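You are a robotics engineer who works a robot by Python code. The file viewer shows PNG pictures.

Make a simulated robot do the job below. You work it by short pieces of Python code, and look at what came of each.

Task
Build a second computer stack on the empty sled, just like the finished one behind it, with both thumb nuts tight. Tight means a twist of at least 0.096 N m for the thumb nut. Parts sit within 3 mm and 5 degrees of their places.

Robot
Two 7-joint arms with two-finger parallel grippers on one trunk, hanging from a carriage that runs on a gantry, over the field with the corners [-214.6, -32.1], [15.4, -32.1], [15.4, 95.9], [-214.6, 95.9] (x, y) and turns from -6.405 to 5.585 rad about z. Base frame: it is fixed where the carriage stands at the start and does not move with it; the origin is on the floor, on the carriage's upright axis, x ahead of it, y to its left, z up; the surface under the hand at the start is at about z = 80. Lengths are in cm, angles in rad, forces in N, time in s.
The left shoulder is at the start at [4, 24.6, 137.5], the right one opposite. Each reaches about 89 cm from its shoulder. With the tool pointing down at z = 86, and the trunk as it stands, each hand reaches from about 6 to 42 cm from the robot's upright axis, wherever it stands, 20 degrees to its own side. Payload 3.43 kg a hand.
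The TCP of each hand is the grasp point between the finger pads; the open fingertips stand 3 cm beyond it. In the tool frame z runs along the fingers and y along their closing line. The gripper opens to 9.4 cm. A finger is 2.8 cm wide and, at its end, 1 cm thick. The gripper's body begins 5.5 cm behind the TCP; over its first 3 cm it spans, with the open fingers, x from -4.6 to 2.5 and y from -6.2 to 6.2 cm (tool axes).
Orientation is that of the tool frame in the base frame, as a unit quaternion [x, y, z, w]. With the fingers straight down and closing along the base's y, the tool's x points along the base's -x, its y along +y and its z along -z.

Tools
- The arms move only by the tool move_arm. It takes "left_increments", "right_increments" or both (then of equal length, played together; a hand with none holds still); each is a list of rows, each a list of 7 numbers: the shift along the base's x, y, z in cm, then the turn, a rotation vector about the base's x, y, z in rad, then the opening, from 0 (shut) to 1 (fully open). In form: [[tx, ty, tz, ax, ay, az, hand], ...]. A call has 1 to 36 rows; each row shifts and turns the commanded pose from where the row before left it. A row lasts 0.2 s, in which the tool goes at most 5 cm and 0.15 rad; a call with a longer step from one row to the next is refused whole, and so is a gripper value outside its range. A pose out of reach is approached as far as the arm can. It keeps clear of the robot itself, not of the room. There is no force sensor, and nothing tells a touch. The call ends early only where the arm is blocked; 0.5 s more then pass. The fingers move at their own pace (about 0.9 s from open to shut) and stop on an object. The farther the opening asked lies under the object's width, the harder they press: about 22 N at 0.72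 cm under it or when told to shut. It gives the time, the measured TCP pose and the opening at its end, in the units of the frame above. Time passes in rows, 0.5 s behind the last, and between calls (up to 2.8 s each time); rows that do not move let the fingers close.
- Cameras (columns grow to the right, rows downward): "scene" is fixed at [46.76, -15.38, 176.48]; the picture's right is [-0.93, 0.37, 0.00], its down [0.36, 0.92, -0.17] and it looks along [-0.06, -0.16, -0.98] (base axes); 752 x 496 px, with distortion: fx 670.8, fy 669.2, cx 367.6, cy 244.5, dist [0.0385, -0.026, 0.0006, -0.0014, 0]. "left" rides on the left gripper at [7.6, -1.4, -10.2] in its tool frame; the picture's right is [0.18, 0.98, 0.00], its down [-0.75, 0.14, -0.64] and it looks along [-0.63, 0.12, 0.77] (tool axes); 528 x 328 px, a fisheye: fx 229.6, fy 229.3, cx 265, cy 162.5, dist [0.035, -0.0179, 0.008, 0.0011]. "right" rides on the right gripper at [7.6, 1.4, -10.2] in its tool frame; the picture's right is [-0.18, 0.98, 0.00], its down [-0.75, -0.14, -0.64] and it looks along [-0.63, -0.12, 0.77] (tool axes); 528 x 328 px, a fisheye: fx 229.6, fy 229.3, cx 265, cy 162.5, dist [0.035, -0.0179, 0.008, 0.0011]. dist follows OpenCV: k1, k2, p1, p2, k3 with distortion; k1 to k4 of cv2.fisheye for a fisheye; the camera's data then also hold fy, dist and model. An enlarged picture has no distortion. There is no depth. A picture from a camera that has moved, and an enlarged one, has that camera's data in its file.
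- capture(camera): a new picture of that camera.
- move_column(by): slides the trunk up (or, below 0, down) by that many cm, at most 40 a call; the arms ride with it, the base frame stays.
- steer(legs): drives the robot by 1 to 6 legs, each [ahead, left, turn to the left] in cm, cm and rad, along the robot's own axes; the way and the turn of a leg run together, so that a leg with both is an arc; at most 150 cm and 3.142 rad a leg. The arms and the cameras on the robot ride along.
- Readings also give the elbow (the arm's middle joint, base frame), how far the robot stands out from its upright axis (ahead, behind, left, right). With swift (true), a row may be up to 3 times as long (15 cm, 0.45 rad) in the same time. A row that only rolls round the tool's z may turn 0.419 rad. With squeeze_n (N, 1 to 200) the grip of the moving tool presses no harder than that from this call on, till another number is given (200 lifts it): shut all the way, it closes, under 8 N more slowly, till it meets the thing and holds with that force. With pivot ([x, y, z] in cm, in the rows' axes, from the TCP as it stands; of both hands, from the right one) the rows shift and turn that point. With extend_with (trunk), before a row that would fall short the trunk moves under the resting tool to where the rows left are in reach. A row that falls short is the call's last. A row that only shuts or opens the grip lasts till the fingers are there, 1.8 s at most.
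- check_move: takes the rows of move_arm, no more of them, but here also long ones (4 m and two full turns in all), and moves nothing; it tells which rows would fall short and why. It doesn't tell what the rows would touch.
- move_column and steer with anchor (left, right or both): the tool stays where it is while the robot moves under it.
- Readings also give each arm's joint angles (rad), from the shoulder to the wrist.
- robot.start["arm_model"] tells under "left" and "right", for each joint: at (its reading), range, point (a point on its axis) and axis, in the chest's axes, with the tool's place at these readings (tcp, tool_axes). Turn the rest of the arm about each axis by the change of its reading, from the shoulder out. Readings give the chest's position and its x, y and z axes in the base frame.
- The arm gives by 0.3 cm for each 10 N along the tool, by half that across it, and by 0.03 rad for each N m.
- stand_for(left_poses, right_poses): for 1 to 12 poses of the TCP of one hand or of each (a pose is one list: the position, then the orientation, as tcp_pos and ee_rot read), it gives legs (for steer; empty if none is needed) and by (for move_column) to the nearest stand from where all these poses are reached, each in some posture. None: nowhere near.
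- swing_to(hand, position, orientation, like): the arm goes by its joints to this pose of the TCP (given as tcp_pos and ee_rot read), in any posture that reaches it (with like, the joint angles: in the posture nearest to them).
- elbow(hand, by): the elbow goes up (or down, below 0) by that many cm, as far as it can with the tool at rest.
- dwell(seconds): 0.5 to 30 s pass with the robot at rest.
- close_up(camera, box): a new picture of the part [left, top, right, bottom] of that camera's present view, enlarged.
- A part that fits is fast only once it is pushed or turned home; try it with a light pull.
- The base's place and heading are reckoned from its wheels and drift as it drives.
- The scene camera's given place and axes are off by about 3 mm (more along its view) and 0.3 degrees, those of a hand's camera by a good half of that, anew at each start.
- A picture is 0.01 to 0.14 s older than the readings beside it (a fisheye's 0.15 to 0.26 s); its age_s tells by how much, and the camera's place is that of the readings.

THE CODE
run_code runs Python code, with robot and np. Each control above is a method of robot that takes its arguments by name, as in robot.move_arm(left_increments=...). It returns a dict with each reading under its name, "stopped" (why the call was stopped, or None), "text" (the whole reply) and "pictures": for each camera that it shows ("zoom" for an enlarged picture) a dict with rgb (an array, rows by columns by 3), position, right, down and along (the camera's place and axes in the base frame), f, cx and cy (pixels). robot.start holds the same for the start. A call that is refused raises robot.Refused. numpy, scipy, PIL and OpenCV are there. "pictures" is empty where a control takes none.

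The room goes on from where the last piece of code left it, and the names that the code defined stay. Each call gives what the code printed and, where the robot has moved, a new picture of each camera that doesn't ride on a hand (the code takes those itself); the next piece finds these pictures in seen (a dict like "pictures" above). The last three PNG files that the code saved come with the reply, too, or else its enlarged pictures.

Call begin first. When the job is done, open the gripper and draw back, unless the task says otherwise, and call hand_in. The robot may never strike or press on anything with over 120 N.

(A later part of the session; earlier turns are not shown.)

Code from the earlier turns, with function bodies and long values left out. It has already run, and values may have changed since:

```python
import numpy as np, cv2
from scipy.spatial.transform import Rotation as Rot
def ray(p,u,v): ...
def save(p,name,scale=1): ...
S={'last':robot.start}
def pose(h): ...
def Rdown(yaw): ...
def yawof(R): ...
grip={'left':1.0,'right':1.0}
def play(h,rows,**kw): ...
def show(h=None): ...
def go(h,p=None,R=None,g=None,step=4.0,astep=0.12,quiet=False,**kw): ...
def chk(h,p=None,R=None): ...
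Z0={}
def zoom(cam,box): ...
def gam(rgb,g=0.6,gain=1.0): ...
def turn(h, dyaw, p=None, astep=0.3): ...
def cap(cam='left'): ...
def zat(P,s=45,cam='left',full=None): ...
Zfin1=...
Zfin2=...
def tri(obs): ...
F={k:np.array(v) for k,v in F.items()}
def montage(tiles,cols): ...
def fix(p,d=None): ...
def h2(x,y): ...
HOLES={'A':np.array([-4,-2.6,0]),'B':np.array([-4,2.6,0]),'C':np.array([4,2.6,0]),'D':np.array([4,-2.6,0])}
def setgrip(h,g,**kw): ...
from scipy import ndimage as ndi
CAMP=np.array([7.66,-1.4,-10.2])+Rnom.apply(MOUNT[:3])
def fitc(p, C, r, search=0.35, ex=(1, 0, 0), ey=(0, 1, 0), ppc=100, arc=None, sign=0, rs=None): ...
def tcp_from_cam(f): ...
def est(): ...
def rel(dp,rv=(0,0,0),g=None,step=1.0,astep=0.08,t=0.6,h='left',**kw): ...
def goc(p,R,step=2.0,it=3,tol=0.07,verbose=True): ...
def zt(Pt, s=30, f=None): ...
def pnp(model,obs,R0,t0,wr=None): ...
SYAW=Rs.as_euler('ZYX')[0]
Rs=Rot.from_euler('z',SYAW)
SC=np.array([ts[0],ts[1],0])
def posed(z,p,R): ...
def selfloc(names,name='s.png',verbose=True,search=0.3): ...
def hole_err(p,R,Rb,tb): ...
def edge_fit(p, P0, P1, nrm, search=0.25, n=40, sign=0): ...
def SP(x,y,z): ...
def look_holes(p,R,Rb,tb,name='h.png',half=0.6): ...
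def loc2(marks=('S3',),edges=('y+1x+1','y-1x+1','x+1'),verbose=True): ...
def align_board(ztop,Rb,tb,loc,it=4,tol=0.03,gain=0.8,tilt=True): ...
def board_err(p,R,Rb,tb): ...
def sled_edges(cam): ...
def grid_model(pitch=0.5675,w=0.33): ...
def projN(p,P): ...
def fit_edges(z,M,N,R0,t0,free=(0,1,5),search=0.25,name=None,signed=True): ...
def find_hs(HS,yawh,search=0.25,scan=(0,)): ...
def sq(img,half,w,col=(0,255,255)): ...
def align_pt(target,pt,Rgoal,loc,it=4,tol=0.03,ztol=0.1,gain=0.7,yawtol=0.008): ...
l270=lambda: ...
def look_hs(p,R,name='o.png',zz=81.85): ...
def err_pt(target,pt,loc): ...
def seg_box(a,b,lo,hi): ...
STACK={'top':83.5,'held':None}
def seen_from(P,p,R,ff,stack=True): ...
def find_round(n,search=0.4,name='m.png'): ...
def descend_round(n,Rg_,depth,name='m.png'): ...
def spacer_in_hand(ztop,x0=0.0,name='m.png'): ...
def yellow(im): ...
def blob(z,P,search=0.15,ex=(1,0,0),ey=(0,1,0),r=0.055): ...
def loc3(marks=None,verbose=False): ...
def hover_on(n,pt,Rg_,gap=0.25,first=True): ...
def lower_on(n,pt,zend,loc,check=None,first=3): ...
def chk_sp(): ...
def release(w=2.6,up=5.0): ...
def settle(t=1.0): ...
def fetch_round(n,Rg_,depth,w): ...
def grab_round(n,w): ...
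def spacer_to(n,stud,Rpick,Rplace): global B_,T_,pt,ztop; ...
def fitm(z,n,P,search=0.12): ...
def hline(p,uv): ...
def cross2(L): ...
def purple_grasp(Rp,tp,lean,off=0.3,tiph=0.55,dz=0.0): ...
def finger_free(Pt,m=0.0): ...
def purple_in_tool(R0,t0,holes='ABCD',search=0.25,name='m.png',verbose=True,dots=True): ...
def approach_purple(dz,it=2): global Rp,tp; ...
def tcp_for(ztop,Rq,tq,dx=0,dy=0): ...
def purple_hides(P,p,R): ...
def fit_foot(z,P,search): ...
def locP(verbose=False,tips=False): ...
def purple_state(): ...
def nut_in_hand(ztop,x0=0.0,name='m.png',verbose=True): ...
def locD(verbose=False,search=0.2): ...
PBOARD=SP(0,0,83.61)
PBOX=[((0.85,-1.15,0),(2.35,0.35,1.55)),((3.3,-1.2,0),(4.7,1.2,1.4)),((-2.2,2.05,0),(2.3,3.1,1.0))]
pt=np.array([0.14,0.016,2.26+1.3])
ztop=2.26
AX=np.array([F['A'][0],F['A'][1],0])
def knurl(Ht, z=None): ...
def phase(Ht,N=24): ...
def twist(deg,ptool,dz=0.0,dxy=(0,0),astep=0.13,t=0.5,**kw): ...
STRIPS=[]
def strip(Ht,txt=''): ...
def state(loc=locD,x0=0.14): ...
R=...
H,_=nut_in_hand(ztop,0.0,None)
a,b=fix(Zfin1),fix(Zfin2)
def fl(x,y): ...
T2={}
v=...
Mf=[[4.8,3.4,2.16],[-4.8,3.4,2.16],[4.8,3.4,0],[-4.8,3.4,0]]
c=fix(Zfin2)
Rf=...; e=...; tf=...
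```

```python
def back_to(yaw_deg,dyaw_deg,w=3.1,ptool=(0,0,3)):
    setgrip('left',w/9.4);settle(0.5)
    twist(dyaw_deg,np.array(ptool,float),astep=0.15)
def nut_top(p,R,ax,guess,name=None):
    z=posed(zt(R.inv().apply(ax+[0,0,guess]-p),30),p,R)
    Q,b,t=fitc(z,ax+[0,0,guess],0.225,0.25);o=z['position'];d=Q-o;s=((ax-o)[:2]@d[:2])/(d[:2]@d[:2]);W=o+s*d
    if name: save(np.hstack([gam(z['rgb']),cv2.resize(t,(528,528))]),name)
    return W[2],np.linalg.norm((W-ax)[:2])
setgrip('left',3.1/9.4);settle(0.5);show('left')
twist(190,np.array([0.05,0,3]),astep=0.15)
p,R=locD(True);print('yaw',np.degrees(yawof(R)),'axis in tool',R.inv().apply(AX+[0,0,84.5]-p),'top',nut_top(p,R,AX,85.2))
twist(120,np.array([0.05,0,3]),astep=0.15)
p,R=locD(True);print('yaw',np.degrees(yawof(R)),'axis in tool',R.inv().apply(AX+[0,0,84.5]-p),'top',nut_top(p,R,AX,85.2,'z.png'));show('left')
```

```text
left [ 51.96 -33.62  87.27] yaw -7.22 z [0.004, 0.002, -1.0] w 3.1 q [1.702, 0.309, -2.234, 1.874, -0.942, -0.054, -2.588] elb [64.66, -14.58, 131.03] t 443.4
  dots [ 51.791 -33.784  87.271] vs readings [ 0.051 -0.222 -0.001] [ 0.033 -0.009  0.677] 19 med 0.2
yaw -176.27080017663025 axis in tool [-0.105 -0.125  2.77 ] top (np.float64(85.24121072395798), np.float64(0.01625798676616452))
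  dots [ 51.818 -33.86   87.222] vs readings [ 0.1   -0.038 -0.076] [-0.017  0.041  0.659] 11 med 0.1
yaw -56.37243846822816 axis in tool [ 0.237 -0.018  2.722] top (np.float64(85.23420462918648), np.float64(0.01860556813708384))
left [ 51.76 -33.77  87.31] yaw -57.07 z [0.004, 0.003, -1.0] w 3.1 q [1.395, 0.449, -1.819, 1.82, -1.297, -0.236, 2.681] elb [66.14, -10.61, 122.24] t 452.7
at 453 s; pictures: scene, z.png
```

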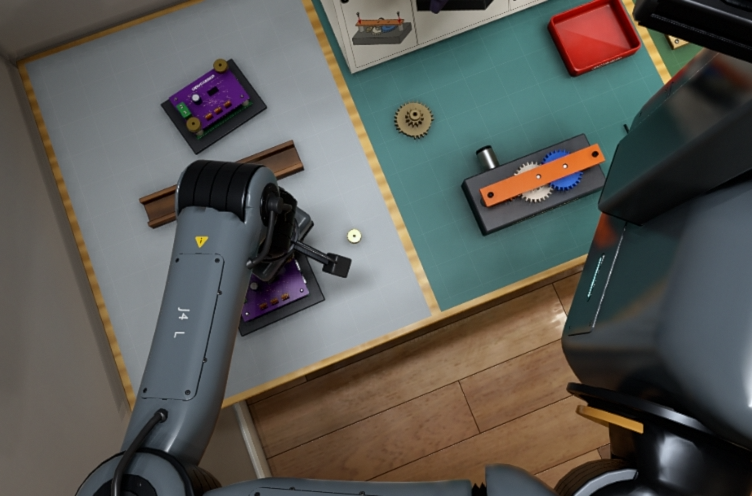

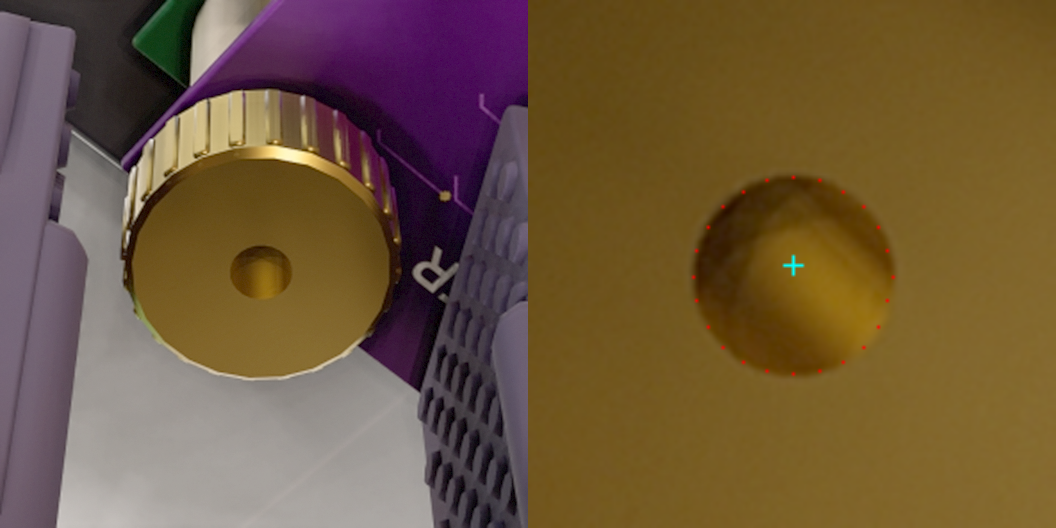

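```python
def sled_check():
    z=zoom('scene',[208,238,334,336]);out=[]
    for zz in (Z0['sled'],z):
        o=[]
        for a,b,nrm in (((-5.8,4.777),(-3,4.777),(0,1)),((2,4.777),(5.8,4.777),(0,1)),((-6.367,2),(-6.367,4.3),(-1,0))):
            off=np.array([0.2,0.35,0])
            r=edge_fit(zz,SP(*a,80.6)+off,SP(*b,80.6)+off,Rs.apply([*nrm,0]),0.6,sign=1);o+=[r[0],r[1]]
        out.append(np.array(o))
    print('sled edge shifts since the start',out[1]-out[0]);return z
z=sled_check();save(np.hstack([Z0['sled']['rgb'][:,100:650],z['rgb'][:,100:650]]),'a.png')
```

```text
sled edge shifts since the start [ 0.146  0.112 -0.007 -0.096  0.023 -0.005]
at 453 s; pictures: a.png
```

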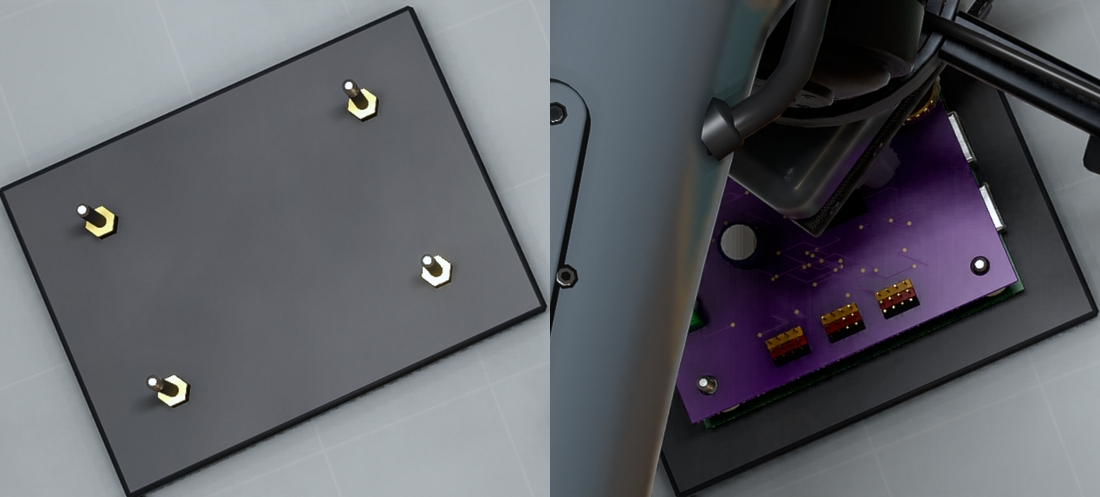

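```python
pr_,Rr=pose('right');u=np.array([np.cos(0.68),np.sin(0.68),0]);ax=np.cross(u,[0,0,1.])
Rn=Rot.from_rotvec(ax*np.radians(28))*Rdown(0.68);print(Rn.apply([0,0,1]))
r=chk('right',[34,-48,110],Rn)
if 'every row' in r['text']:
    go('right',[34,-48,110],Rn,step=1.5,astep=0.08);settle()
fr=cap('right');save(fr,'r.png',1.5)
z=zat(SP(0,0,82),36,'right',fr);save(gam(z['rgb']),'z.png',1.5)
```

```text
[ 0.365  0.295 -0.883]
every row is in reach
right [ 34.03 -47.99 110.01] yaw 38.80 z [0.367, 0.289, -0.884] w 9.42 q [-0.859, 2.236, 0.913, 2.374, -0.723, 0.236, 1.639] elb [-1.65, -65.35, 142.05] t 454.4
at 455 s; pictures: scene, r.png, z.png
```

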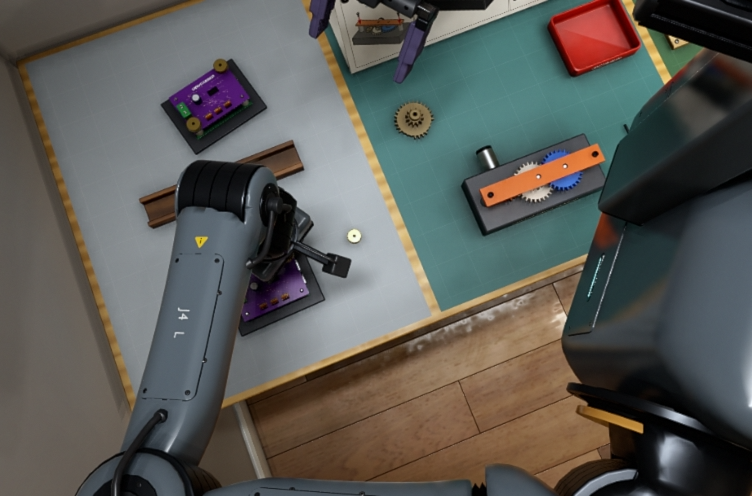

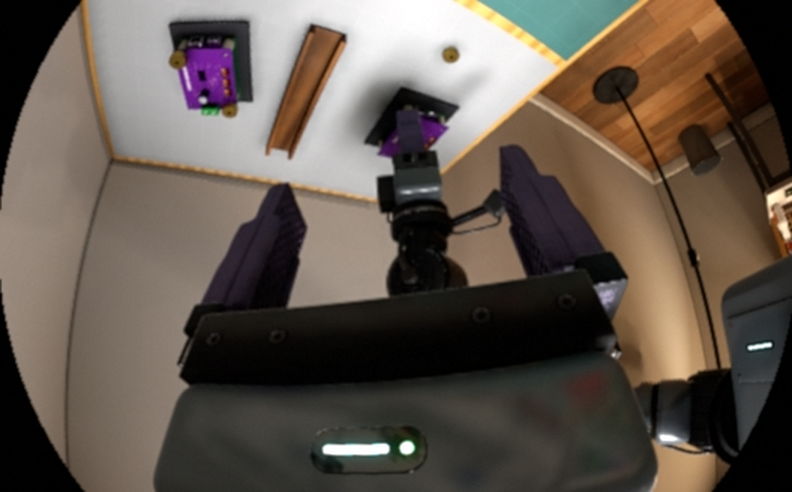

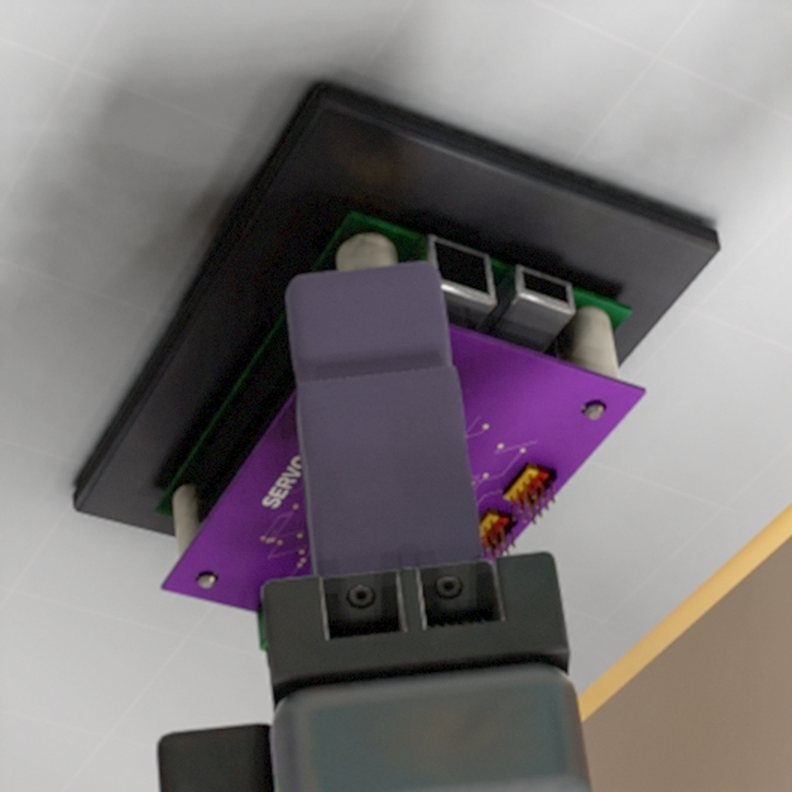

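```python
SC0=SC.copy();Rs0=Rs;SYAW0=SYAW
MON={'c':SC.copy(),'yaw':SYAW-np.radians(1.0)}
def sled_mon(search=0.6):
    z=zat(MON['c']+[0,0,81],36,'right');MON['z']=z
    for it in range(2):
        R_=Rot.from_euler('z',MON['yaw']);W=lambda x,y:MON['c']+R_.apply([x,y,0])+[0,0,79.9]
        a=edge_fit(z,W(-5.5,-4.85),W(5.5,-4.85),R_.apply([0,-1,0]),search if it==0 else 0.2,n=60,sign=1)
        b=edge_fit(z,W(-6.45,-4),W(-6.45,4),R_.apply([-1,0,0]),search if it==0 else 0.2,n=60,sign=1)
        dy=-(a[1]-a[0])/11;dy2=(b[1]-b[0])/8
        MON['c']=MON['c']+R_.apply([-(b[0]+b[1])/2,-(a[0]+a[1])/2,0]);MON['yaw']+=(2*dy+dy2)/3
    return MON['c'][:2].copy(),np.degrees(MON['yaw']),max(a[2],b[2])
print(sled_mon(),sled_mon());M0=sled_mon()
def set_frame(c,yaw):
    global SC,Rs,SYAW,PBOARD
    SC=np.array([c[0],c[1],0.]);SYAW=yaw;Rs=Rot.from_euler('z',yaw);PBOARD=SP(0,0,83.61)
    for n in 'ABCD': F[n]=SP(HOLES[n][0],HOLES[n][1],F[n][2])
def reframe():
    # move the model frame so that the dots agree with the arm's readings
    p0,R0=est();p,R=locD(search=0.3);dy=(R0*R.inv()).as_rotvec()[2];Rz=Rot.from_euler('z',dy)
    cam=p+R.apply(CAMP);cam0=p0+R0.apply(CAMP);c=cam0+Rz.apply(SC-cam);set_frame(c,SYAW+dy)
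    return locD()
def regrip(stud,Hoff,top,depth=0.72,sq=10,it=4):
    for k in range(it):
        p,R=reframe() if k==0 else locD();ax=np.array([F[stud][0],F[stud][1],0]);d=ax+[0,0,top]-(p+R.apply([Hoff,0,3-depth]))
        tl=np.cross(R.apply([0,0,1]),[0,0,-1.]);dt=R.inv().apply(d)
        if k==it-1 or (abs(dt[1])<0.06 and abs(dt[0])<0.12 and abs(d[2])<0.1): break
        rel(d*0.7,tl*0.7*(np.linalg.norm(tl)>0.008),t=0.5)
    setgrip('left',0.235);setgrip('left',0.0,squeeze_n=sq);settle(0.6)
    pv=R.inv().apply(ax+[0,0,top-0.4]-p);pv[1]=0.01
    print('regrip: off',dt,'pivot',pv,'w',S['last']['left_width'],'yaw %.0f'%np.degrees(yawof(R)),'frame',SC[:2],'%.2f'%np.degrees(SYAW));return pv
def stroke(total,piece,pv,pitch=0.07,lim=2.0):
    c0,y0,_=sled_mon();done=0;ys=[]
    while done<total-1e-6:
        a=min(piece,total-done);r=twist(-a,pv,-pitch*a/360,t=0);done+=a
        c,y,q=sled_mon(0.9);ys.append(round(float(y-y0),1))
        if abs(y-y0)>lim or q>0.04 or r.get('stopped'): print('stop at',done,q);break
        y0=y0*0.5+y*0.5
    print('turned',done,'sled yaw steps',ys,'sled now',c-M0[0],'%.2f'%(y-M0[1]));return done
def unwind(deg,pv,stud,guess,w=3.2):
    setgrip('left',w/9.4);settle(0.5);twist(deg,pv,astep=0.15)
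    p,R=reframe();ax=np.array([F[stud][0],F[stud][1],0]);t=nut_top(p,R,ax,guess);print('nut top %.3f miss %.3f'%t,'q7',S['last']['left_joint angles'][6]);return t[0]
pv=regrip('A',0.0,85.24)
done=stroke(300,20,pv)
top=unwind(done,pv,'A',85.2)
```

```text
(array([ 56.056, -30.722]), np.float64(2.6001307056949914), np.float64(0.041222700636649394)) (array([ 56.055, -30.709]), np.float64(2.7163049027026878), np.float64(0.040365985043728125))
regrip: off [-0.054  0.048  0.018] pivot [-0.053  0.01   2.698] w 1.94 yaw -57 frame [ 55.477 -30.874] 2.33
turned 300 sled yaw steps [0.1, 0.2, -0.1, -0.0, -0.0, -0.0, -0.9, -0.0, -0.1, 0.0, 0.7, 0.6, -0.5, -0.5, 0.6] sled now [ 0.048 -0.053] 0.07
nut top 85.189 miss 0.007 q7 2.688
at 485 s; pictures: scene, 2629_zoom.png, 2630_zoom.png, 2632_zoom.png
```

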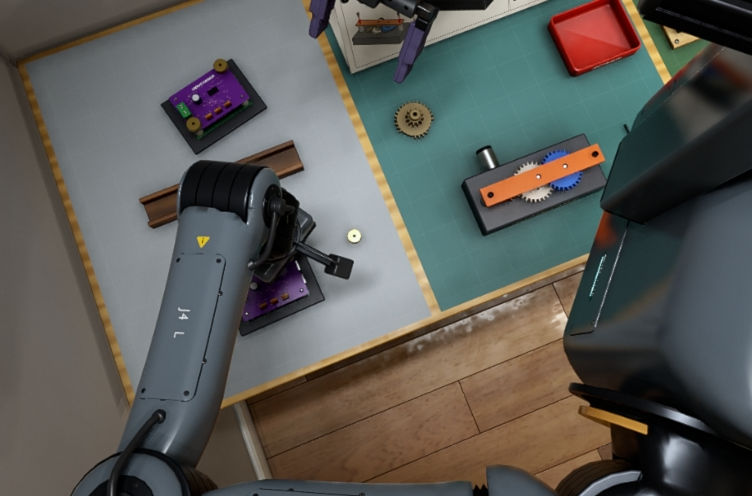

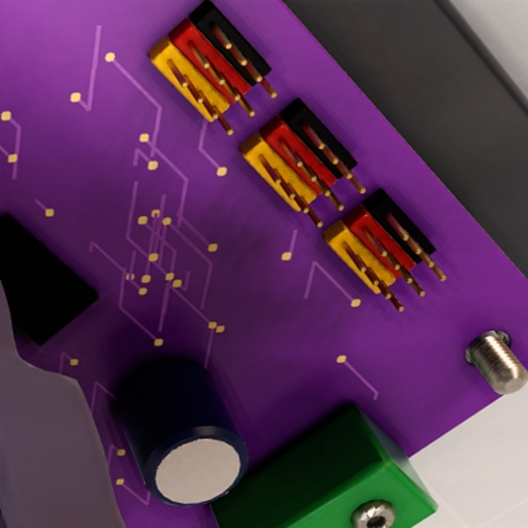

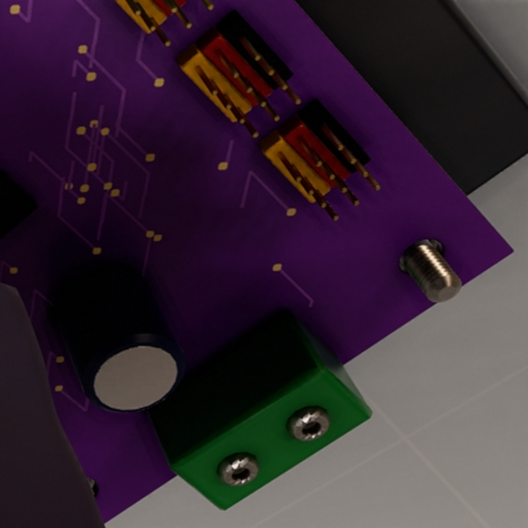

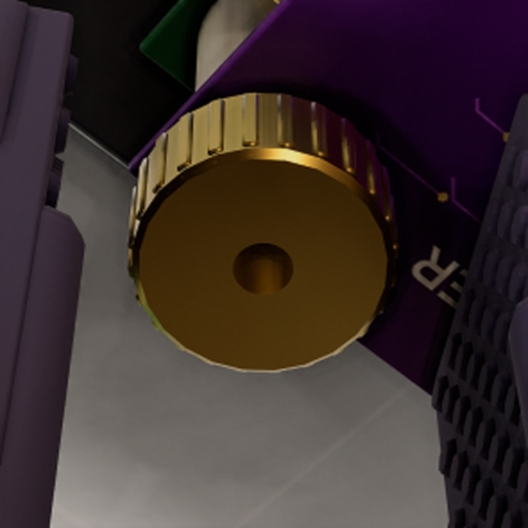

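```python
def tiny(): save(np.zeros((8,8,3),np.uint8),'t.png')
def stroke(total,piece,pv,pitch=0.07,lim=2.5):
    c0,y0,_=sled_mon();done=0;ys=[]
    while done<total-1e-6:
        a=min(piece,total-done);r=twist(-a,pv,-pitch*a/360,t=0);done+=a
        c,y,q=sled_mon(0.9);ys.append(round(float(y-y0),1))
        if abs(y-y0)>lim or q>0.08 or r.get('stopped'): print('stop at',done,q);break
    print('turned',done,'sled yaw',ys[-4:],'max %.1f'%np.abs(ys).max(),'sled now',c-M0[0],'%.2f'%(y-M0[1]));return done
for k in range(3):
    pv=regrip('A',0.0,top)
    done=stroke(300,15,pv)
    top=unwind(done,pv,'A',top-0.05)
    if done<300: break
tiny()
```

```text
regrip: off [-0.009 -0.005 -0.03 ] pivot [-0.009  0.01   2.65 ] w 1.9 yaw -57 frame [ 55.515 -30.809] 2.36
turned 300 sled yaw [-0.1, 0.3, -0.1, 0.3] max 0.5 sled now [ 0.096 -0.364] 0.26
nut top 85.144 miss 0.014 q7 2.714
regrip: off [0.013 0.049 0.041] pivot [0.014 0.01  2.721] w 1.9 yaw -57 frame [ 55.646 -30.866] 2.44
turned 300 sled yaw [-0.7, -0.7, -0.8, -0.1] max 0.9 sled now [-0.05  -0.423] 0.04
nut top 85.061 miss 0.007 q7 2.73
regrip: off [-0.032  0.012  0.073] pivot [-0.032  0.01   2.753] w 1.91 yaw -57 frame [ 55.6   -30.873] 2.26
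turned 300 sled yaw [-0.0, 0.3, -0.1, -0.0] max 0.9 sled now [ 0.051 -0.286] -0.19
nut top 84.978 miss 0.013 q7 2.74
at 584 s; pictures: scene, t.png
```

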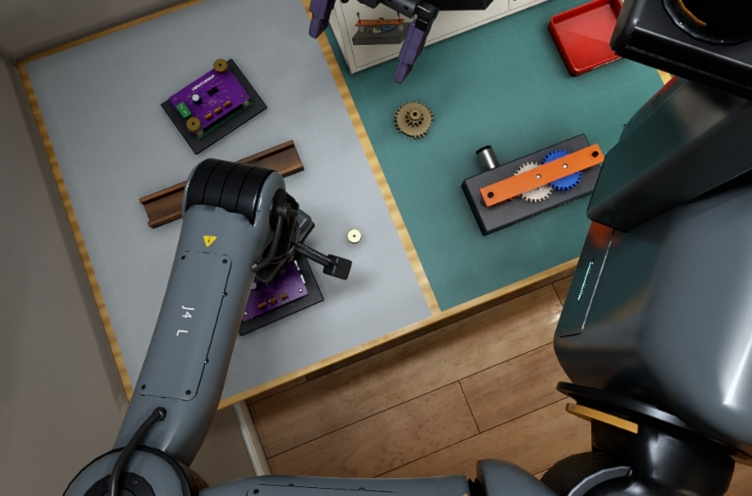

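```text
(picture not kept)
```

```python
def prof(Ht):
    z=zt(Ht+[0.5,0,0.4],30);a=np.radians(np.arange(-42,42.01,0.2));hs=np.linspace(0.12,0.62,12)
    A,Hh=np.meshgrid(a,hs);P=np.stack([Ht[0]+np.cos(A),Ht[1]+np.sin(A),Ht[2]+Hh],-1).reshape(-1,3);uv=projN(z,P)
    g=z['rgb'].astype(np.float32).mean(2);v=np.log(3+ndi.map_coordinates(g,[uv[:,1],uv[:,0]],order=1)).reshape(len(hs),-1).mean(0)
    v=np.abs(ndi.gaussian_filter1d(v,1.6,order=1));v=np.sqrt(v);return v-ndi.gaussian_filter1d(v,25)
def shift(a,b):
    ks=np.arange(-35,36);c=np.array([np.corrcoef(a[40:-40],b[40+k:len(b)-40+k])[0,1] for k in ks]);return ks[c.argmax()]*0.2,c.max()
def hole_tool(pv,ztop_):
    z=zt([pv[0],0,ztop_+0.3],30);H,b,t=fitc(z,[pv[0],0,ztop_],0.225,0.3,[1,0,0],[0,-1,0]);return H
def fine(total,piece,pv,ztop_,lim=2.5,sliplim=7,dzper=0.07/360,log=6,keep=False):
    c0,y0,_=sled_mon();done=0;H=hole_tool(pv,ztop_);a=prof(H);slip=0;hist=[];why='end'
    if keep: strip(H,'0')
    while done<total-1e-6:
        r=twist(-piece,pv,-dzper*piece,t=0.5);done+=piece
        c,y,q=sled_mon(0.9);H=hole_tool(pv,ztop_);b=prof(H);s,cc=shift(a,b);a=b;slip+=s if abs(s)>0.5 else 0
        hist.append((done,round(float(y-y0),1),round(float(s),1),round(float(cc),2),round(float(H[0]),2)))
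        if keep: strip(H,'%g'%done)
        if abs(y-y0)>lim: why='sled turns';break
        if abs(slip)>sliplim: why='pads slip';break
        if r.get('stopped'): why='blocked';break
    print(why,'after',done,'slip %.1f'%slip,'(deg, sled, slip, corr, holex):',hist[-log:]);return done,why
pv=regrip('A',0.0,top,depth=0.65)
done,why=fine(300,5,pv,pv[2]-0.4,log=12)
print(S['last']['trunk travel left (down, up)']);show()
tiny()
```

```text
regrip: off [-0.033 -0.008  0.062] pivot [-0.032  0.01   2.812] w 1.91 yaw -57 frame [ 55.684 -30.85 ] 1.96
end after 300 slip 1.2 (deg, sled, slip, corr, holex): [(245, -0.1, -0.2, 0.95, -0.06), (250, 0.4, 0.0, 0.95, -0.07), (255, 0.6, -0.2, 0.97, -0.06), (260, 0.6, 0.0, 0.97, -0.06), (265, 0.5, 0.0, 0.98, -0.06), (270, 0.2, -0.2, 0.94, -0.06), (275, 0.1, 0.0, 0.95, -0.06), (280, 0.3, 0.0, 0.94, -0.06), (285, 0.3, 0.0, 0.93, -0.06), (290, 1.2, -0.2, 0.94, -0.05), (295, 0.8, -0.2, 0.93, -0.05), (300, 1.4, 0.0, 0.94, -0.05)]
[-50.0, 28.1]
left [ 51.89 -33.8   87.41] yaw 2.41 z [0.0, -0.004, -1.0] w 1.91 q [1.726, 0.333, -2.196, 1.899, -0.979, -0.035, -2.417] elb [64.78, -14.02, 130.18] t 651.6
right [ 34.03 -48.04 109.93] yaw 38.81 z [0.367, 0.292, -0.883] w 9.42 q [-0.831, 2.225, 0.948, 2.372, -0.752, 0.279, 1.66] elb [-2.4, -65.24, 140.57] t 651.6
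at 652 s; pictures: scene, t.png
```

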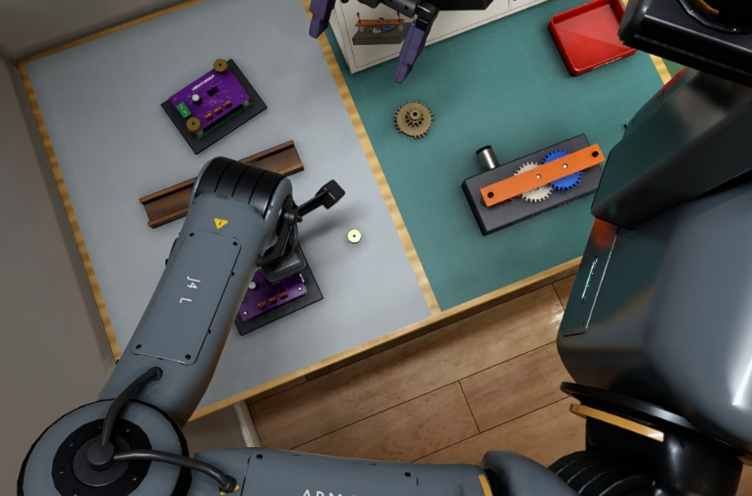

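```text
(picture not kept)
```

```python
top=unwind(300,pv,'A',top-0.05)
pv=regrip('A',0.0,top,depth=0.65)
done,why=fine(300,5,pv,pv[2]-0.4,log=12)
tiny()
```

```text
nut top 84.928 miss 0.006 q7 2.705
regrip: off [-0.065  0.013  0.046] pivot [-0.065  0.01   2.796] w 1.93 yaw -58 frame [ 55.699 -31.029] 2.89
pads slip after 25 slip -7.6 (deg, sled, slip, corr, holex): [(5, 0.0, 0.0, 0.96, -0.07), (10, -0.0, 0.0, 0.97, -0.07), (15, -0.1, -0.6, 0.94, -0.06), (20, 0.1, -1.8, 0.95, -0.04), (25, 0.1, -5.2, 0.89, -0.09)]
at 671 s; pictures: scene, t.png
```

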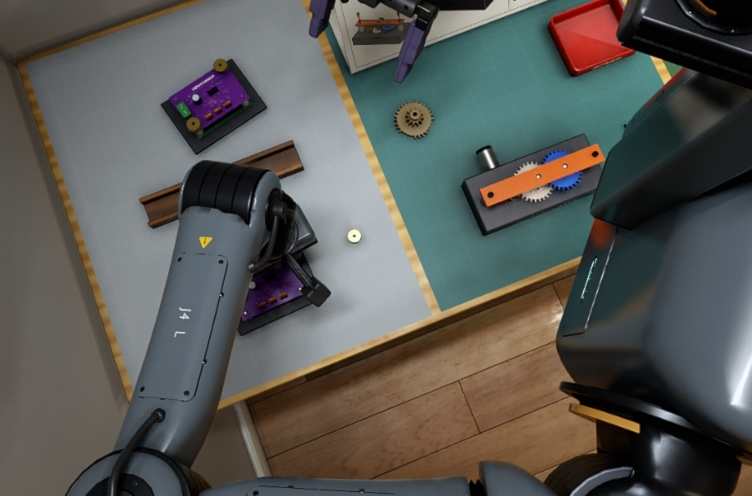

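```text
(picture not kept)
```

```python
setgrip('left',0.27);settle(0.5)
p,R=reframe();AX=np.array([F['A'][0],F['A'][1],0]);print('top',nut_top(p,R,AX,84.92))
pv=regrip('A',0.0,84.92,depth=0.7,sq=18);settle(0.5)
rel([0,0,-0.12],t=0.5)
STRIPS=[]
done,why=fine(45,3,pv,pv[2]-0.4,log=15,dzper=0,sliplim=8,keep=True)
save(montage(STRIPS,1),'m.png')
```

```text
top (np.float64(84.93328514378445), np.float64(0.013323935051406248))
regrip: off [-0.092 -0.023  0.04 ] pivot [-0.092  0.01   2.74 ] w 1.93 yaw -82 frame [ 55.718 -31.145] 3.03
pads slip after 15 slip -10.6 (deg, sled, slip, corr, holex): [(3, 0.1, -0.2, 0.94, -0.11), (6, 0.1, -1.2, 0.95, -0.1), (9, 0.0, -3.2, 0.94, -0.15), (12, 0.1, -3.4, 0.94, -0.19), (15, 0.1, -2.8, 0.94, -0.15)]
at 682 s; pictures: scene, m.png
```

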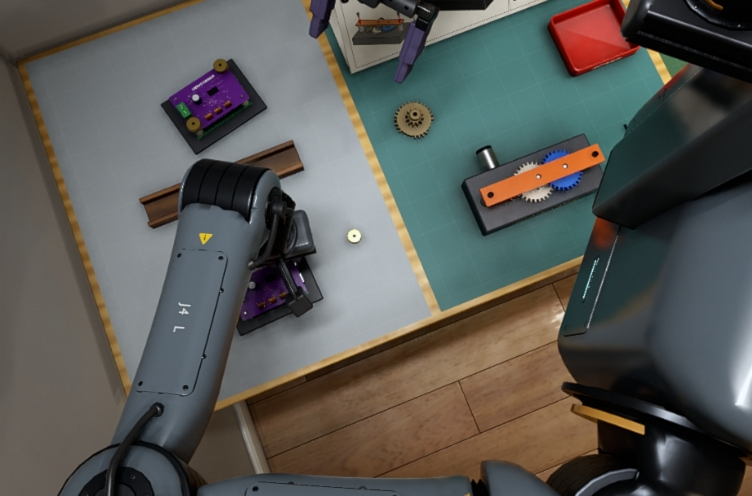

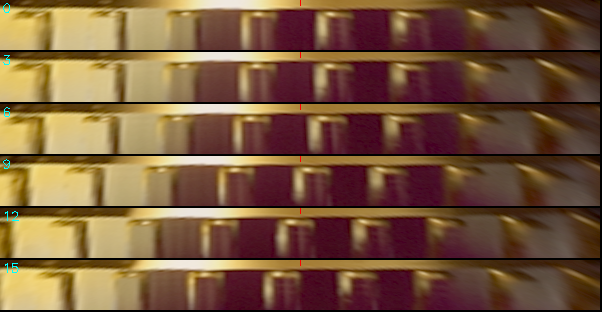

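```python
settle(0.8)
p1,R1=locD();y1=yawof(R1);r1=yawof(pose('left')[1]);q1=S['last']['left_joint angles'];H=hole_tool(pv,pv[2]-0.4);a=prof(H)
setgrip('left',0.33);settle(1.0)
p2,R2=locD();y2=yawof(R2);r2=yawof(pose('left')[1]);H2=hole_tool(pv,pv[2]-0.4);b=prof(H2)
print('spring-back deg: camera %.3f readings %.3f'%(np.degrees(y2-y1),np.degrees(r2-r1)),'-> %.3f Nm'%(abs(y2-y1)/0.03),'shift',p2-p1,'knurl',shift(a,b),q1,S['last']['left_joint angles'])
p,R=reframe();AX=np.array([F['A'][0],F['A'][1],0]);print('top',nut_top(p,R,AX,84.92),SC,np.degrees(SYAW))
STACK['held']=None
rel([0,0,2],step=0.7,t=0);rel([0,0,2.5],step=1.3)
setgrip('left',0.42)
tiny()
```

```text
spring-back deg: camera -0.039 readings 0.001 -> 0.023 Nm shift [ 0.063 -0.021  0.016] knurl (np.float64(-0.2), np.float64(0.9556771185425549)) [1.504, 0.435, -1.915, 1.855, -1.229, -0.155, 2.019] [1.504, 0.433, -1.916, 1.857, -1.229, -0.164, 2.025]
top (np.float64(84.93112607792636), np.float64(0.018504660758788257)) [ 55.733 -31.068   0.   ] 3.061714593786174
at 688 s; pictures: scene, t.png
```

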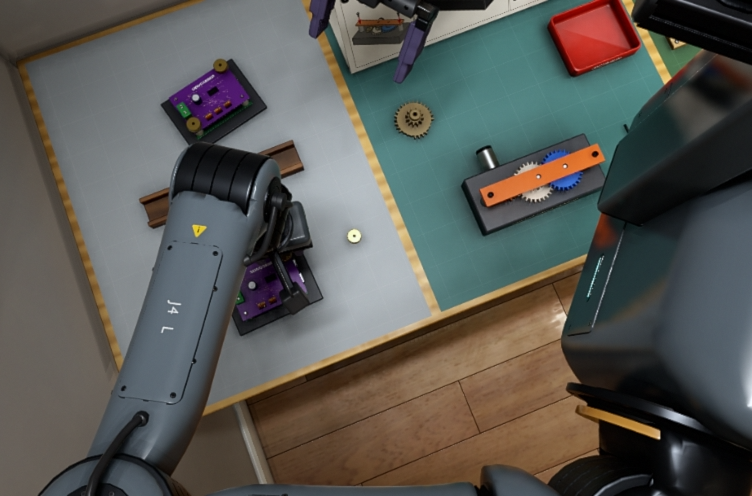

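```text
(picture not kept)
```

```python
Y0=SYAW+np.radians(134);R134=Rdown(Y0);HOFF=0.95
turn('left',np.radians(-60));turn('left',np.radians(-60))
MARKS=['N2']
o=fetch_round('N2',R134,0.55,2.0)
if o is not None:
    P,p,R=o;F['N2'][:2]=P[:2]
    for k in range(4):
        P,b,p,R=find_round('N2',0.45,'m.png');d=P-(p+R.apply([HOFF,0,2.45]));dt=R.inv().apply(d)
        if abs(dt[0])<0.08 and abs(dt[1])<0.1 and abs(d[2])<0.08: break
        rel(d*(1 if k==0 else 0.6),step=0.5,t=0.5)
    t_=R.inv().apply(P-p);ztop=t_[2]
    setgrip('left',0.25);setgrip('left',0.0,squeeze_n=17);settle(0.8);show('left')
    rel([0,0,0.6],step=0.3,t=0.8);H,B_=nut_in_hand(ztop,t_[0])
    save(gam(zt([0.8,0,ztop+0.5],45)['rgb']),'z.png',1.0)
```

```text
left [ 52.06 -33.68  91.77] yaw -157.74 z [0.002, -0.002, -1.0] w 3.89 q [1.67, 0.415, -2.019, 1.932, -1.157, -0.059, 1.047] elb [65.82, -11.83, 130.07] t 689.2
left [ 51.94 -33.71  91.74] yaw 142.30 z [0.0, -0.0, -1.0] w 3.89 q [1.745, 0.375, -2.126, 1.939, -1.056, -0.017, 0.03] elb [65.5, -13.0, 132.39] t 690.6
N2 seen at [ 41.762 -33.314  81.191] shift [ 0.041 -0.047  0.   ] score 7.0 in tool [ 0.041 -0.041  9.901]
N2 seen at [ 41.691 -33.31   81.191] shift [-0.029 -0.043  0.   ] score 4.7 in tool [-0.056  0.084  4.06 ]
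N2 seen at [ 41.707 -33.27   81.191] shift [-0.013 -0.003  0.   ] score 3.2 in tool [-0.087  0.024  2.467]
N2 seen at [ 41.714 -33.271  81.191] shift [ 0.007 -0.001  0.   ] score 3.2 in tool [-0.082  0.02   2.467]
N2 seen at [ 41.819 -33.307  81.191] shift [ 0.112 -0.037  0.   ] score 5.0 in tool [ 1.012 -0.041  2.479]
left [ 41.11 -32.68  83.68] yaw 137.29 z [-0.008, 0.001, -1.0] w 1.92 q [1.553, 0.133, -2.18, 1.934, -0.991, -0.216, 0.168] elb [61.04, -19.64, 126.05] t 699.5
hole [0.972 0.    2.479] 4.6 knurl foot [0.994 0.012 3.359] 5.1
at 701 s; pictures: scene, m.png, z.png
```

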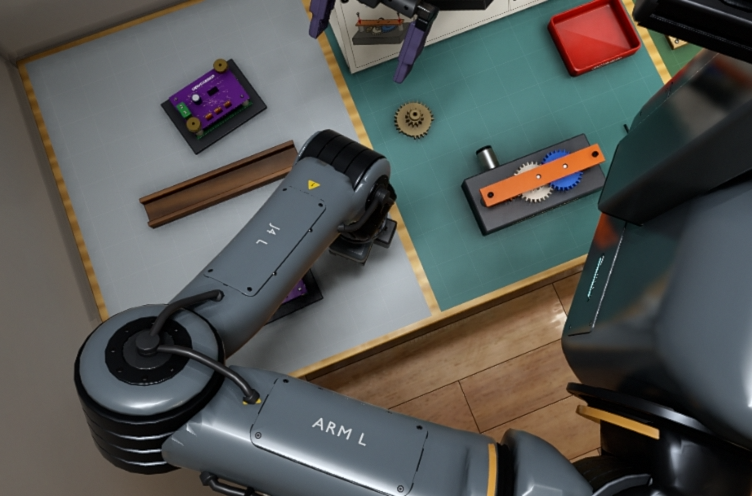

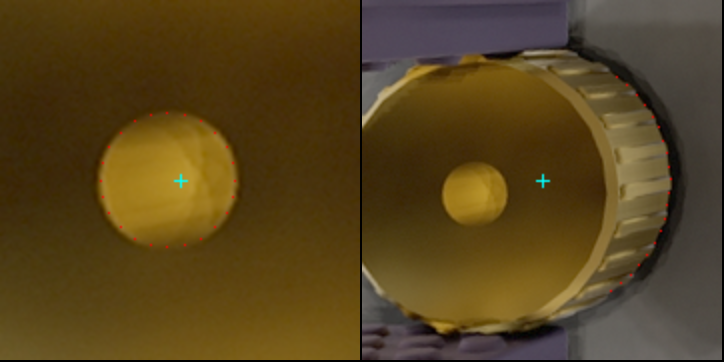

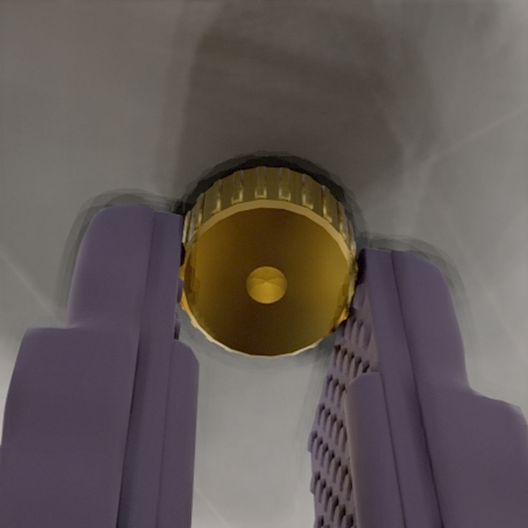

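```python
PBOX.append(((-5.1,-3.7,0),(-2.9,-1.5,1.4)))
STACK['held']=((-0.1,-1.05,2.2),(2.05,1.05,3.8));STACK['top']=83.7
rel([0,0,7.0],step=1.2);H,B_=nut_in_hand(ztop,0.97,None)
pt=H+[0.005,0.005,1.3]
goc(F['C']+[0,0,3.2]-R134.apply(pt),R134,step=1.8,it=1)
p,R=reframe();print(SC,np.degrees(SYAW))
p,R=align_pt(F['C']+[0,0,2.3],pt,R134,locD,it=1)
z=posed(zt(R.inv().apply(F['C']-p),30),p,R);P,b,t=fitc(z,F['C'],0.1,0.15);print('stud seen off by',P-F['C'],'%.1f'%b)
save(np.hstack([gam(z['rgb']),cv2.resize(t,(528,528))]),'z.png')
CB=(P-F['C'])*[1,1,0]
```

```text
hole [0.97  0.006 2.479] 4.7 knurl foot [0.992 0.014 3.359] 3.2
at [ 58.976 -27.692  91.433] err [ 0.094 -0.106  0.051] rot err deg [-0.093  0.025  0.214]
[ 55.609 -31.      0.   ] 3.0722558868284104
0 need [-0.209  0.185 -0.905] turn [ 0.096 -0.009 -0.191]
1 need [ 0.156 -0.012 -0.12 ] turn [ 0.185  0.034 -0.152]
stud seen off by [ 0.034 -0.01   0.   ] 5.1
at 708 s; pictures: scene, z.png
```

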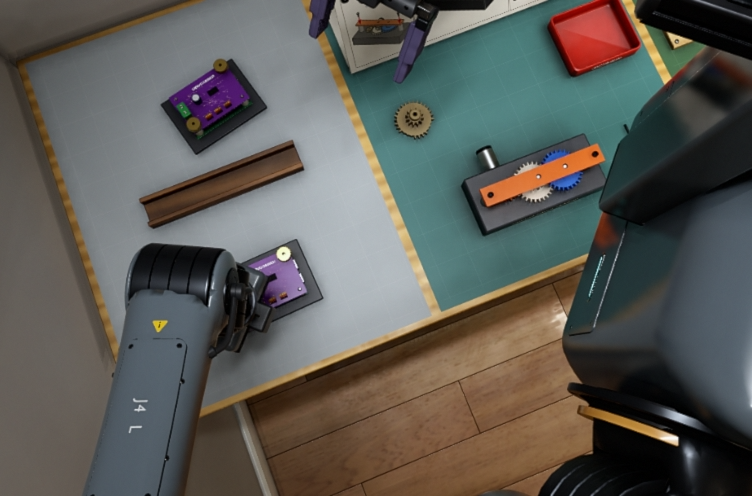

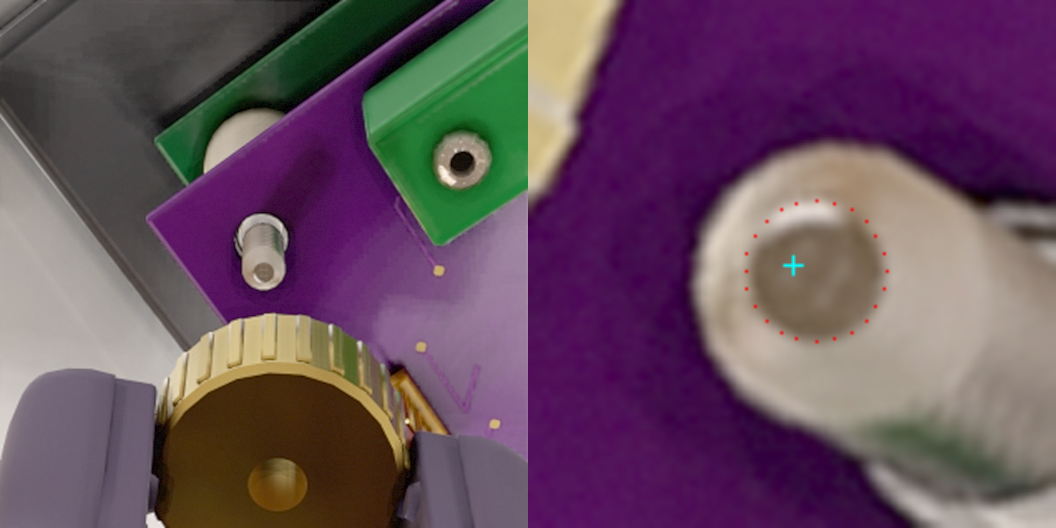

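```python
SOFF={n:np.zeros(3) for n in 'ABCD'};SOFF['C']=Rs.inv().apply(CB)
def set_frame(c,yaw):
    global SC,Rs,SYAW,PBOARD
    SC=np.array([c[0],c[1],0.]);SYAW=yaw;Rs=Rot.from_euler('z',yaw);PBOARD=SP(0,0,83.61)
    for n in 'ABCD': F[n]=SP(HOLES[n][0]+SOFF[n][0],HOLES[n][1]+SOFF[n][1],F[n][2])
set_frame(SC,SYAW);CX=np.array([F['C'][0],F['C'][1],0])
p,R=align_pt(F['C']+[0,0,0.25],pt,R134,locD,it=6,tol=0.05,ztol=0.12,gain=0.5,yawtol=0.05)
e=p+R.apply(pt)-CX;cmd=e[2];H0,_=nut_in_hand(ztop,0.97,None)
for k in range(9):
    rel([-0.4*e[0],-0.4*e[1],-0.12],t=0.5);cmd-=0.12
    p,R=locD();e=p+R.apply(pt)-CX;H,B2=nut_in_hand(ztop,0.97,None,False);print(k,e,'lag %.2f'%(e[2]-cmd),(H-H0)[:2])
    if e[2]-cmd>0.17 or cmd<83.85: break
save(gam(zt([1.2,0,ztop+0.6],45)['rgb']),'z.png',1.2)
```

```text
0 need [ 0.19  -0.022 -2.17 ] turn [ 0.186  0.033 -0.153]
1 need [-0.12  -0.046 -0.019] turn [ 0.071  0.079 -0.185]
2 need [-0.011 -0.077 -0.013] turn [ 0.102  0.007 -0.181]
3 need [0.026 0.008 0.005] turn [ 0.09   0.016 -0.176]
hole [0.97  0.004 2.479] 3.4 knurl foot [0.998 0.016 3.359] 6.4
0 [-0.033 -0.005 84.531] lag 0.00 [0.002 0.   ]
1 [-0.061 -0.099 84.44 ] lag 0.03 [ 0.002 -0.002]
2 [-0.03  -0.001 84.323] lag 0.03 [ 0.002 -0.002]
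3 [-0.027 -0.006 84.225] lag 0.06 [ 0.002 -0.002]
4 [-0.025  0.006 84.017] lag -0.03 [0.016 0.004]
5 [-0.024  0.007 84.017] lag 0.09 [0.016 0.004]
6 [-0.025  0.005 84.015] lag 0.21 [0.016 0.006]
at 719 s; pictures: scene, z.png
```

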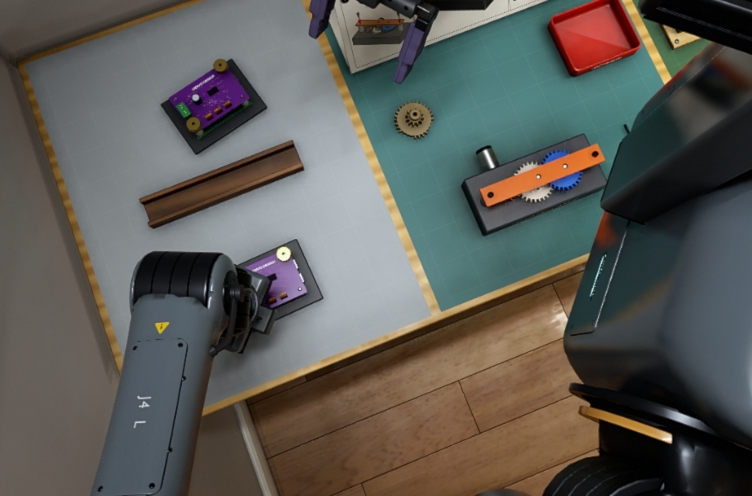

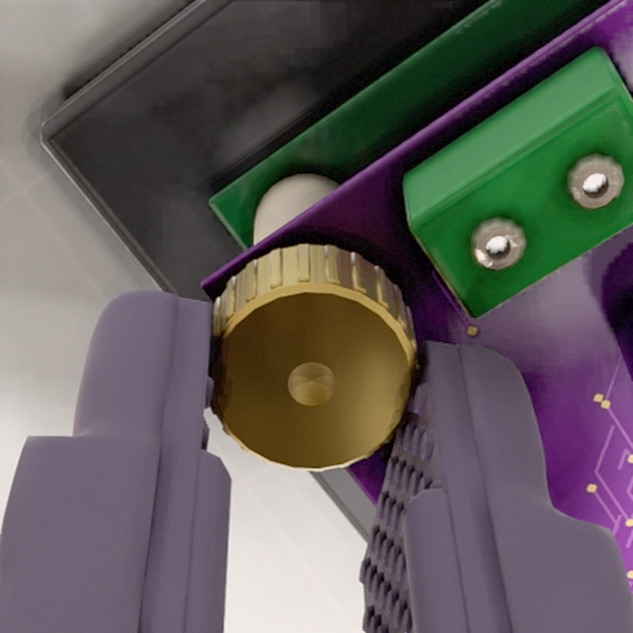

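```python
def regripC(top,sq=10,depth=None,ystart=132,press=0.0,it=5):
    depth=min(0.55,top-84.6) if depth is None else depth
    for k in range(it):
        p,R=reframe() if k==0 else locD();ax=np.array([F['C'][0],F['C'][1],0]);d=ax+[0,0,top]-(p+R.apply([1.0,0,3-depth]))
        rv=(Rdown(SYAW+np.radians(ystart))*R.inv()).as_rotvec();dt=R.inv().apply(d)
        if k==it-1 or (abs(dt[1])<0.08 and abs(dt[0])<0.1 and abs(d[2])<0.07 and abs(rv[2])<0.03): break
        rv[:2]*=0.7*(np.abs(rv[:2])>0.008);rv[2]*=abs(rv[2])>0.015
        rel(d*0.6-np.cross(rv,R.apply([1,0,2.7])),rv,t=0.5)
    if abs(dt[0])>0.2 or abs(d[2])>0.15 or abs(dt[1])>0.2: raise RuntimeError('not lined up %s'%dt)
    setgrip('left',0.235);setgrip('left',0.0,squeeze_n=sq);settle(0.5)
    pv=R.inv().apply(ax+[0,0,top-0.2]-p);pv[1]=0.01
    w=S['last']['left_width']
    if w<1.75: raise RuntimeError('width %.2f'%w)
    if press: rel([0,0,-press],t=0.5)
    return pv,dt,w
def cycleC(top,press=0.0,total=84):
    pv,dt,w=regripC(top,press=press)
    c0,y0,_=sled_mon();done=0
    while done<total:
        r=twist(-14,pv,-0.003,t=0);done+=14;c,y,q=sled_mon(0.9)
        if abs(y-y0)>2.5 or r.get('stopped'): print('sled turns',y-y0,q);break
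    return backC(done,pv,top,press,'off %s w %.2f'%(dt.round(2),w)),done
def backC(done,pv,top,press=0.0,txt=''):
    setgrip('left',2.8/9.4);twist(done,pv,press,astep=0.15)
    p,R=reframe();ax=np.array([F['C'][0],F['C'][1],0]);t=nut_top(p,R,ax,top)
    print('turned',done,'top %.3f miss %.3f'%t,'sled',SC[:2].round(2),'%.1f'%np.degrees(SYAW),txt);return t[0]
rel([0,0,0.07],t=0.5)
pv=pt.copy();pv[0]+=0.01
for k in range(4):
    twist(-21,pv,-0.004);p,R=locD();H,_=nut_in_hand(ztop,0.97,None,False);print('yaw %.0f'%np.degrees(yawof(R)),p+R.apply(pt)-CX,H[:2])
v=gam(zt([1.2,0,ztop+0.6],45)['rgb'])
topC=backC(82,pv,85.3,0.1)
for k in range(3): topC,done=cycleC(topC,press=0.1)
save(np.hstack([v,gam(zt([1.2,0,ztop+0.6],45)['rgb'])]),'z.png')
```

```text
yaw 115 [-0.008 -0.021 83.923] [0.902 0.02 ]
yaw 95 [-0.018 -0.037 83.921] [0.891 0.022]
yaw 74 [-0.038 -0.051 83.927] [0.891 0.02 ]
yaw 53 [-0.071 -0.052 83.923] [0.873 0.022]
turned 82 top 85.297 miss 0.001 sled [ 55.75 -30.95] 3.1 
turned 84 top 85.257 miss 0.003 sled [ 55.77 -30.93] 2.9 off [ 0.09  0.02 -0.06] w 1.90
turned 84 top 85.268 miss 0.006 sled [ 55.78 -30.91] 2.9 off [-0.03 -0.07 -0.06] w 1.91
turned 84 top 85.262 miss 0.002 sled [ 55.79 -30.91] 2.9 off [-0.02 -0.04  0.01] w 1.92
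at 764 s; pictures: scene, z.png
```

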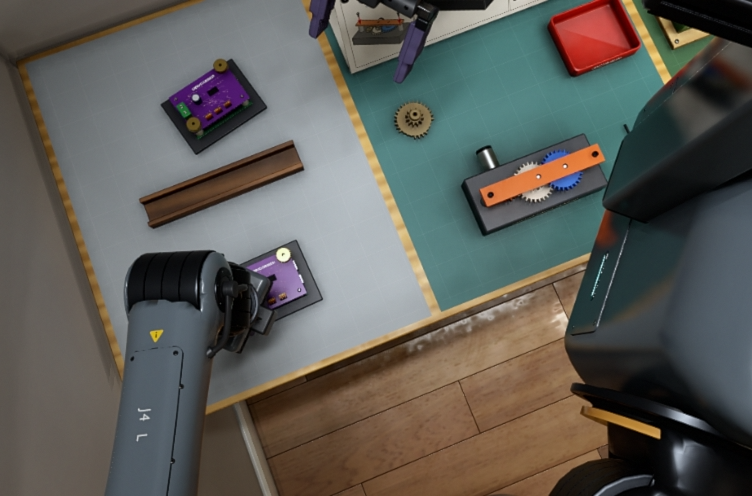

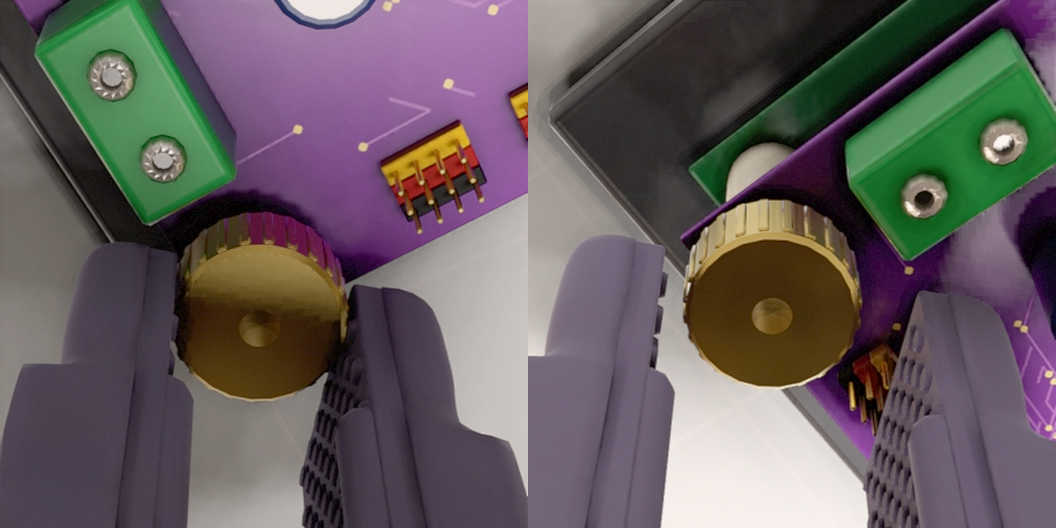

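```python
for k in range(8):
    topC,done=cycleC(topC,press=0.1 if topC>85.22 else 0.0)
    if done<84 or topC<84.99: break
tiny()
```

```text
turned 84 top 85.249 miss 0.003 sled [ 55.93 -30.88] 2.0 off [ 0.08 -0.   -0.06] w 1.95
  dots [ 58.92  -27.384  87.531] vs readings [-0.238 -0.174 -0.137] [0.041 0.009 0.044] 5 med 3.8
  dots [ 59.135 -27.198  87.536] vs readings [-0.023  0.012 -0.132] [0.095 0.032 0.258] 6 med 5.9
turned 84 top 85.178 miss 0.001 sled [ 56.17 -30.71] 2.0 off [-0.03 -0.04 -0.06] w 1.93
  dots [ 59.488 -27.266  88.216] vs readings [ 0.33  -0.056  0.549] [0.003 0.036 0.103] 5 med 2.3
  dots [ 58.305 -27.166  86.662] vs readings [-0.853  0.044 -1.005] [ 0.017 -0.036 -0.024] 5 med 2.4
  dots [ 59.506 -27.437  88.115] vs readings [-0.054  0.075 -0.166] [ 0.013 -0.022  0.014] 3 med 0.8
  dots [ 59.459 -27.299  88.325] vs readings [0.173 0.065 0.375] [-0.013  0.019 -0.006] 4 med 4.8
  dots [ 59.129 -27.319  87.836] vs readings [0.072 0.094 0.271] [-0.013  0.017 -0.009] 4 med 4.7
  dots [ 58.465 -27.256  87.078] vs readings [-0.565  0.064 -0.538] [ 0.02  -0.011 -0.023] 4 med 2.7
Traceback (most recent call last):
  File "code98", line 3, in <module>
    topC,done=cycleC(topC,press=0.1 if topC>85.22 else 0.0)
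              ~~~~~~^^^^^^^^^^^^^^^^^^^^^^^^^^^^^^^^^^^^^^^
  File "code97", line 18, in cycleC
    pv,dt,w=regripC(top,press=press)
            ~~~~~~~^^^^^^^^^^^^^^^^^
  File "code97", line 10, in regripC
    if abs(dt[0])>0.2 or abs(d[2])>0.15 or abs(dt[1])>0.2: raise RuntimeError('not lined up %s'%dt)
                                                           ^^^^^^^^^^^^^^^^^^^^^^^^^^^^^^^^^^^^^^^^
RuntimeError: not lined up [ 0.383 -0.475 -0.546]
at 794 s; pictures: scene, 4205_zoom.png, 4210_zoom.png, 4211_zoom.png
```

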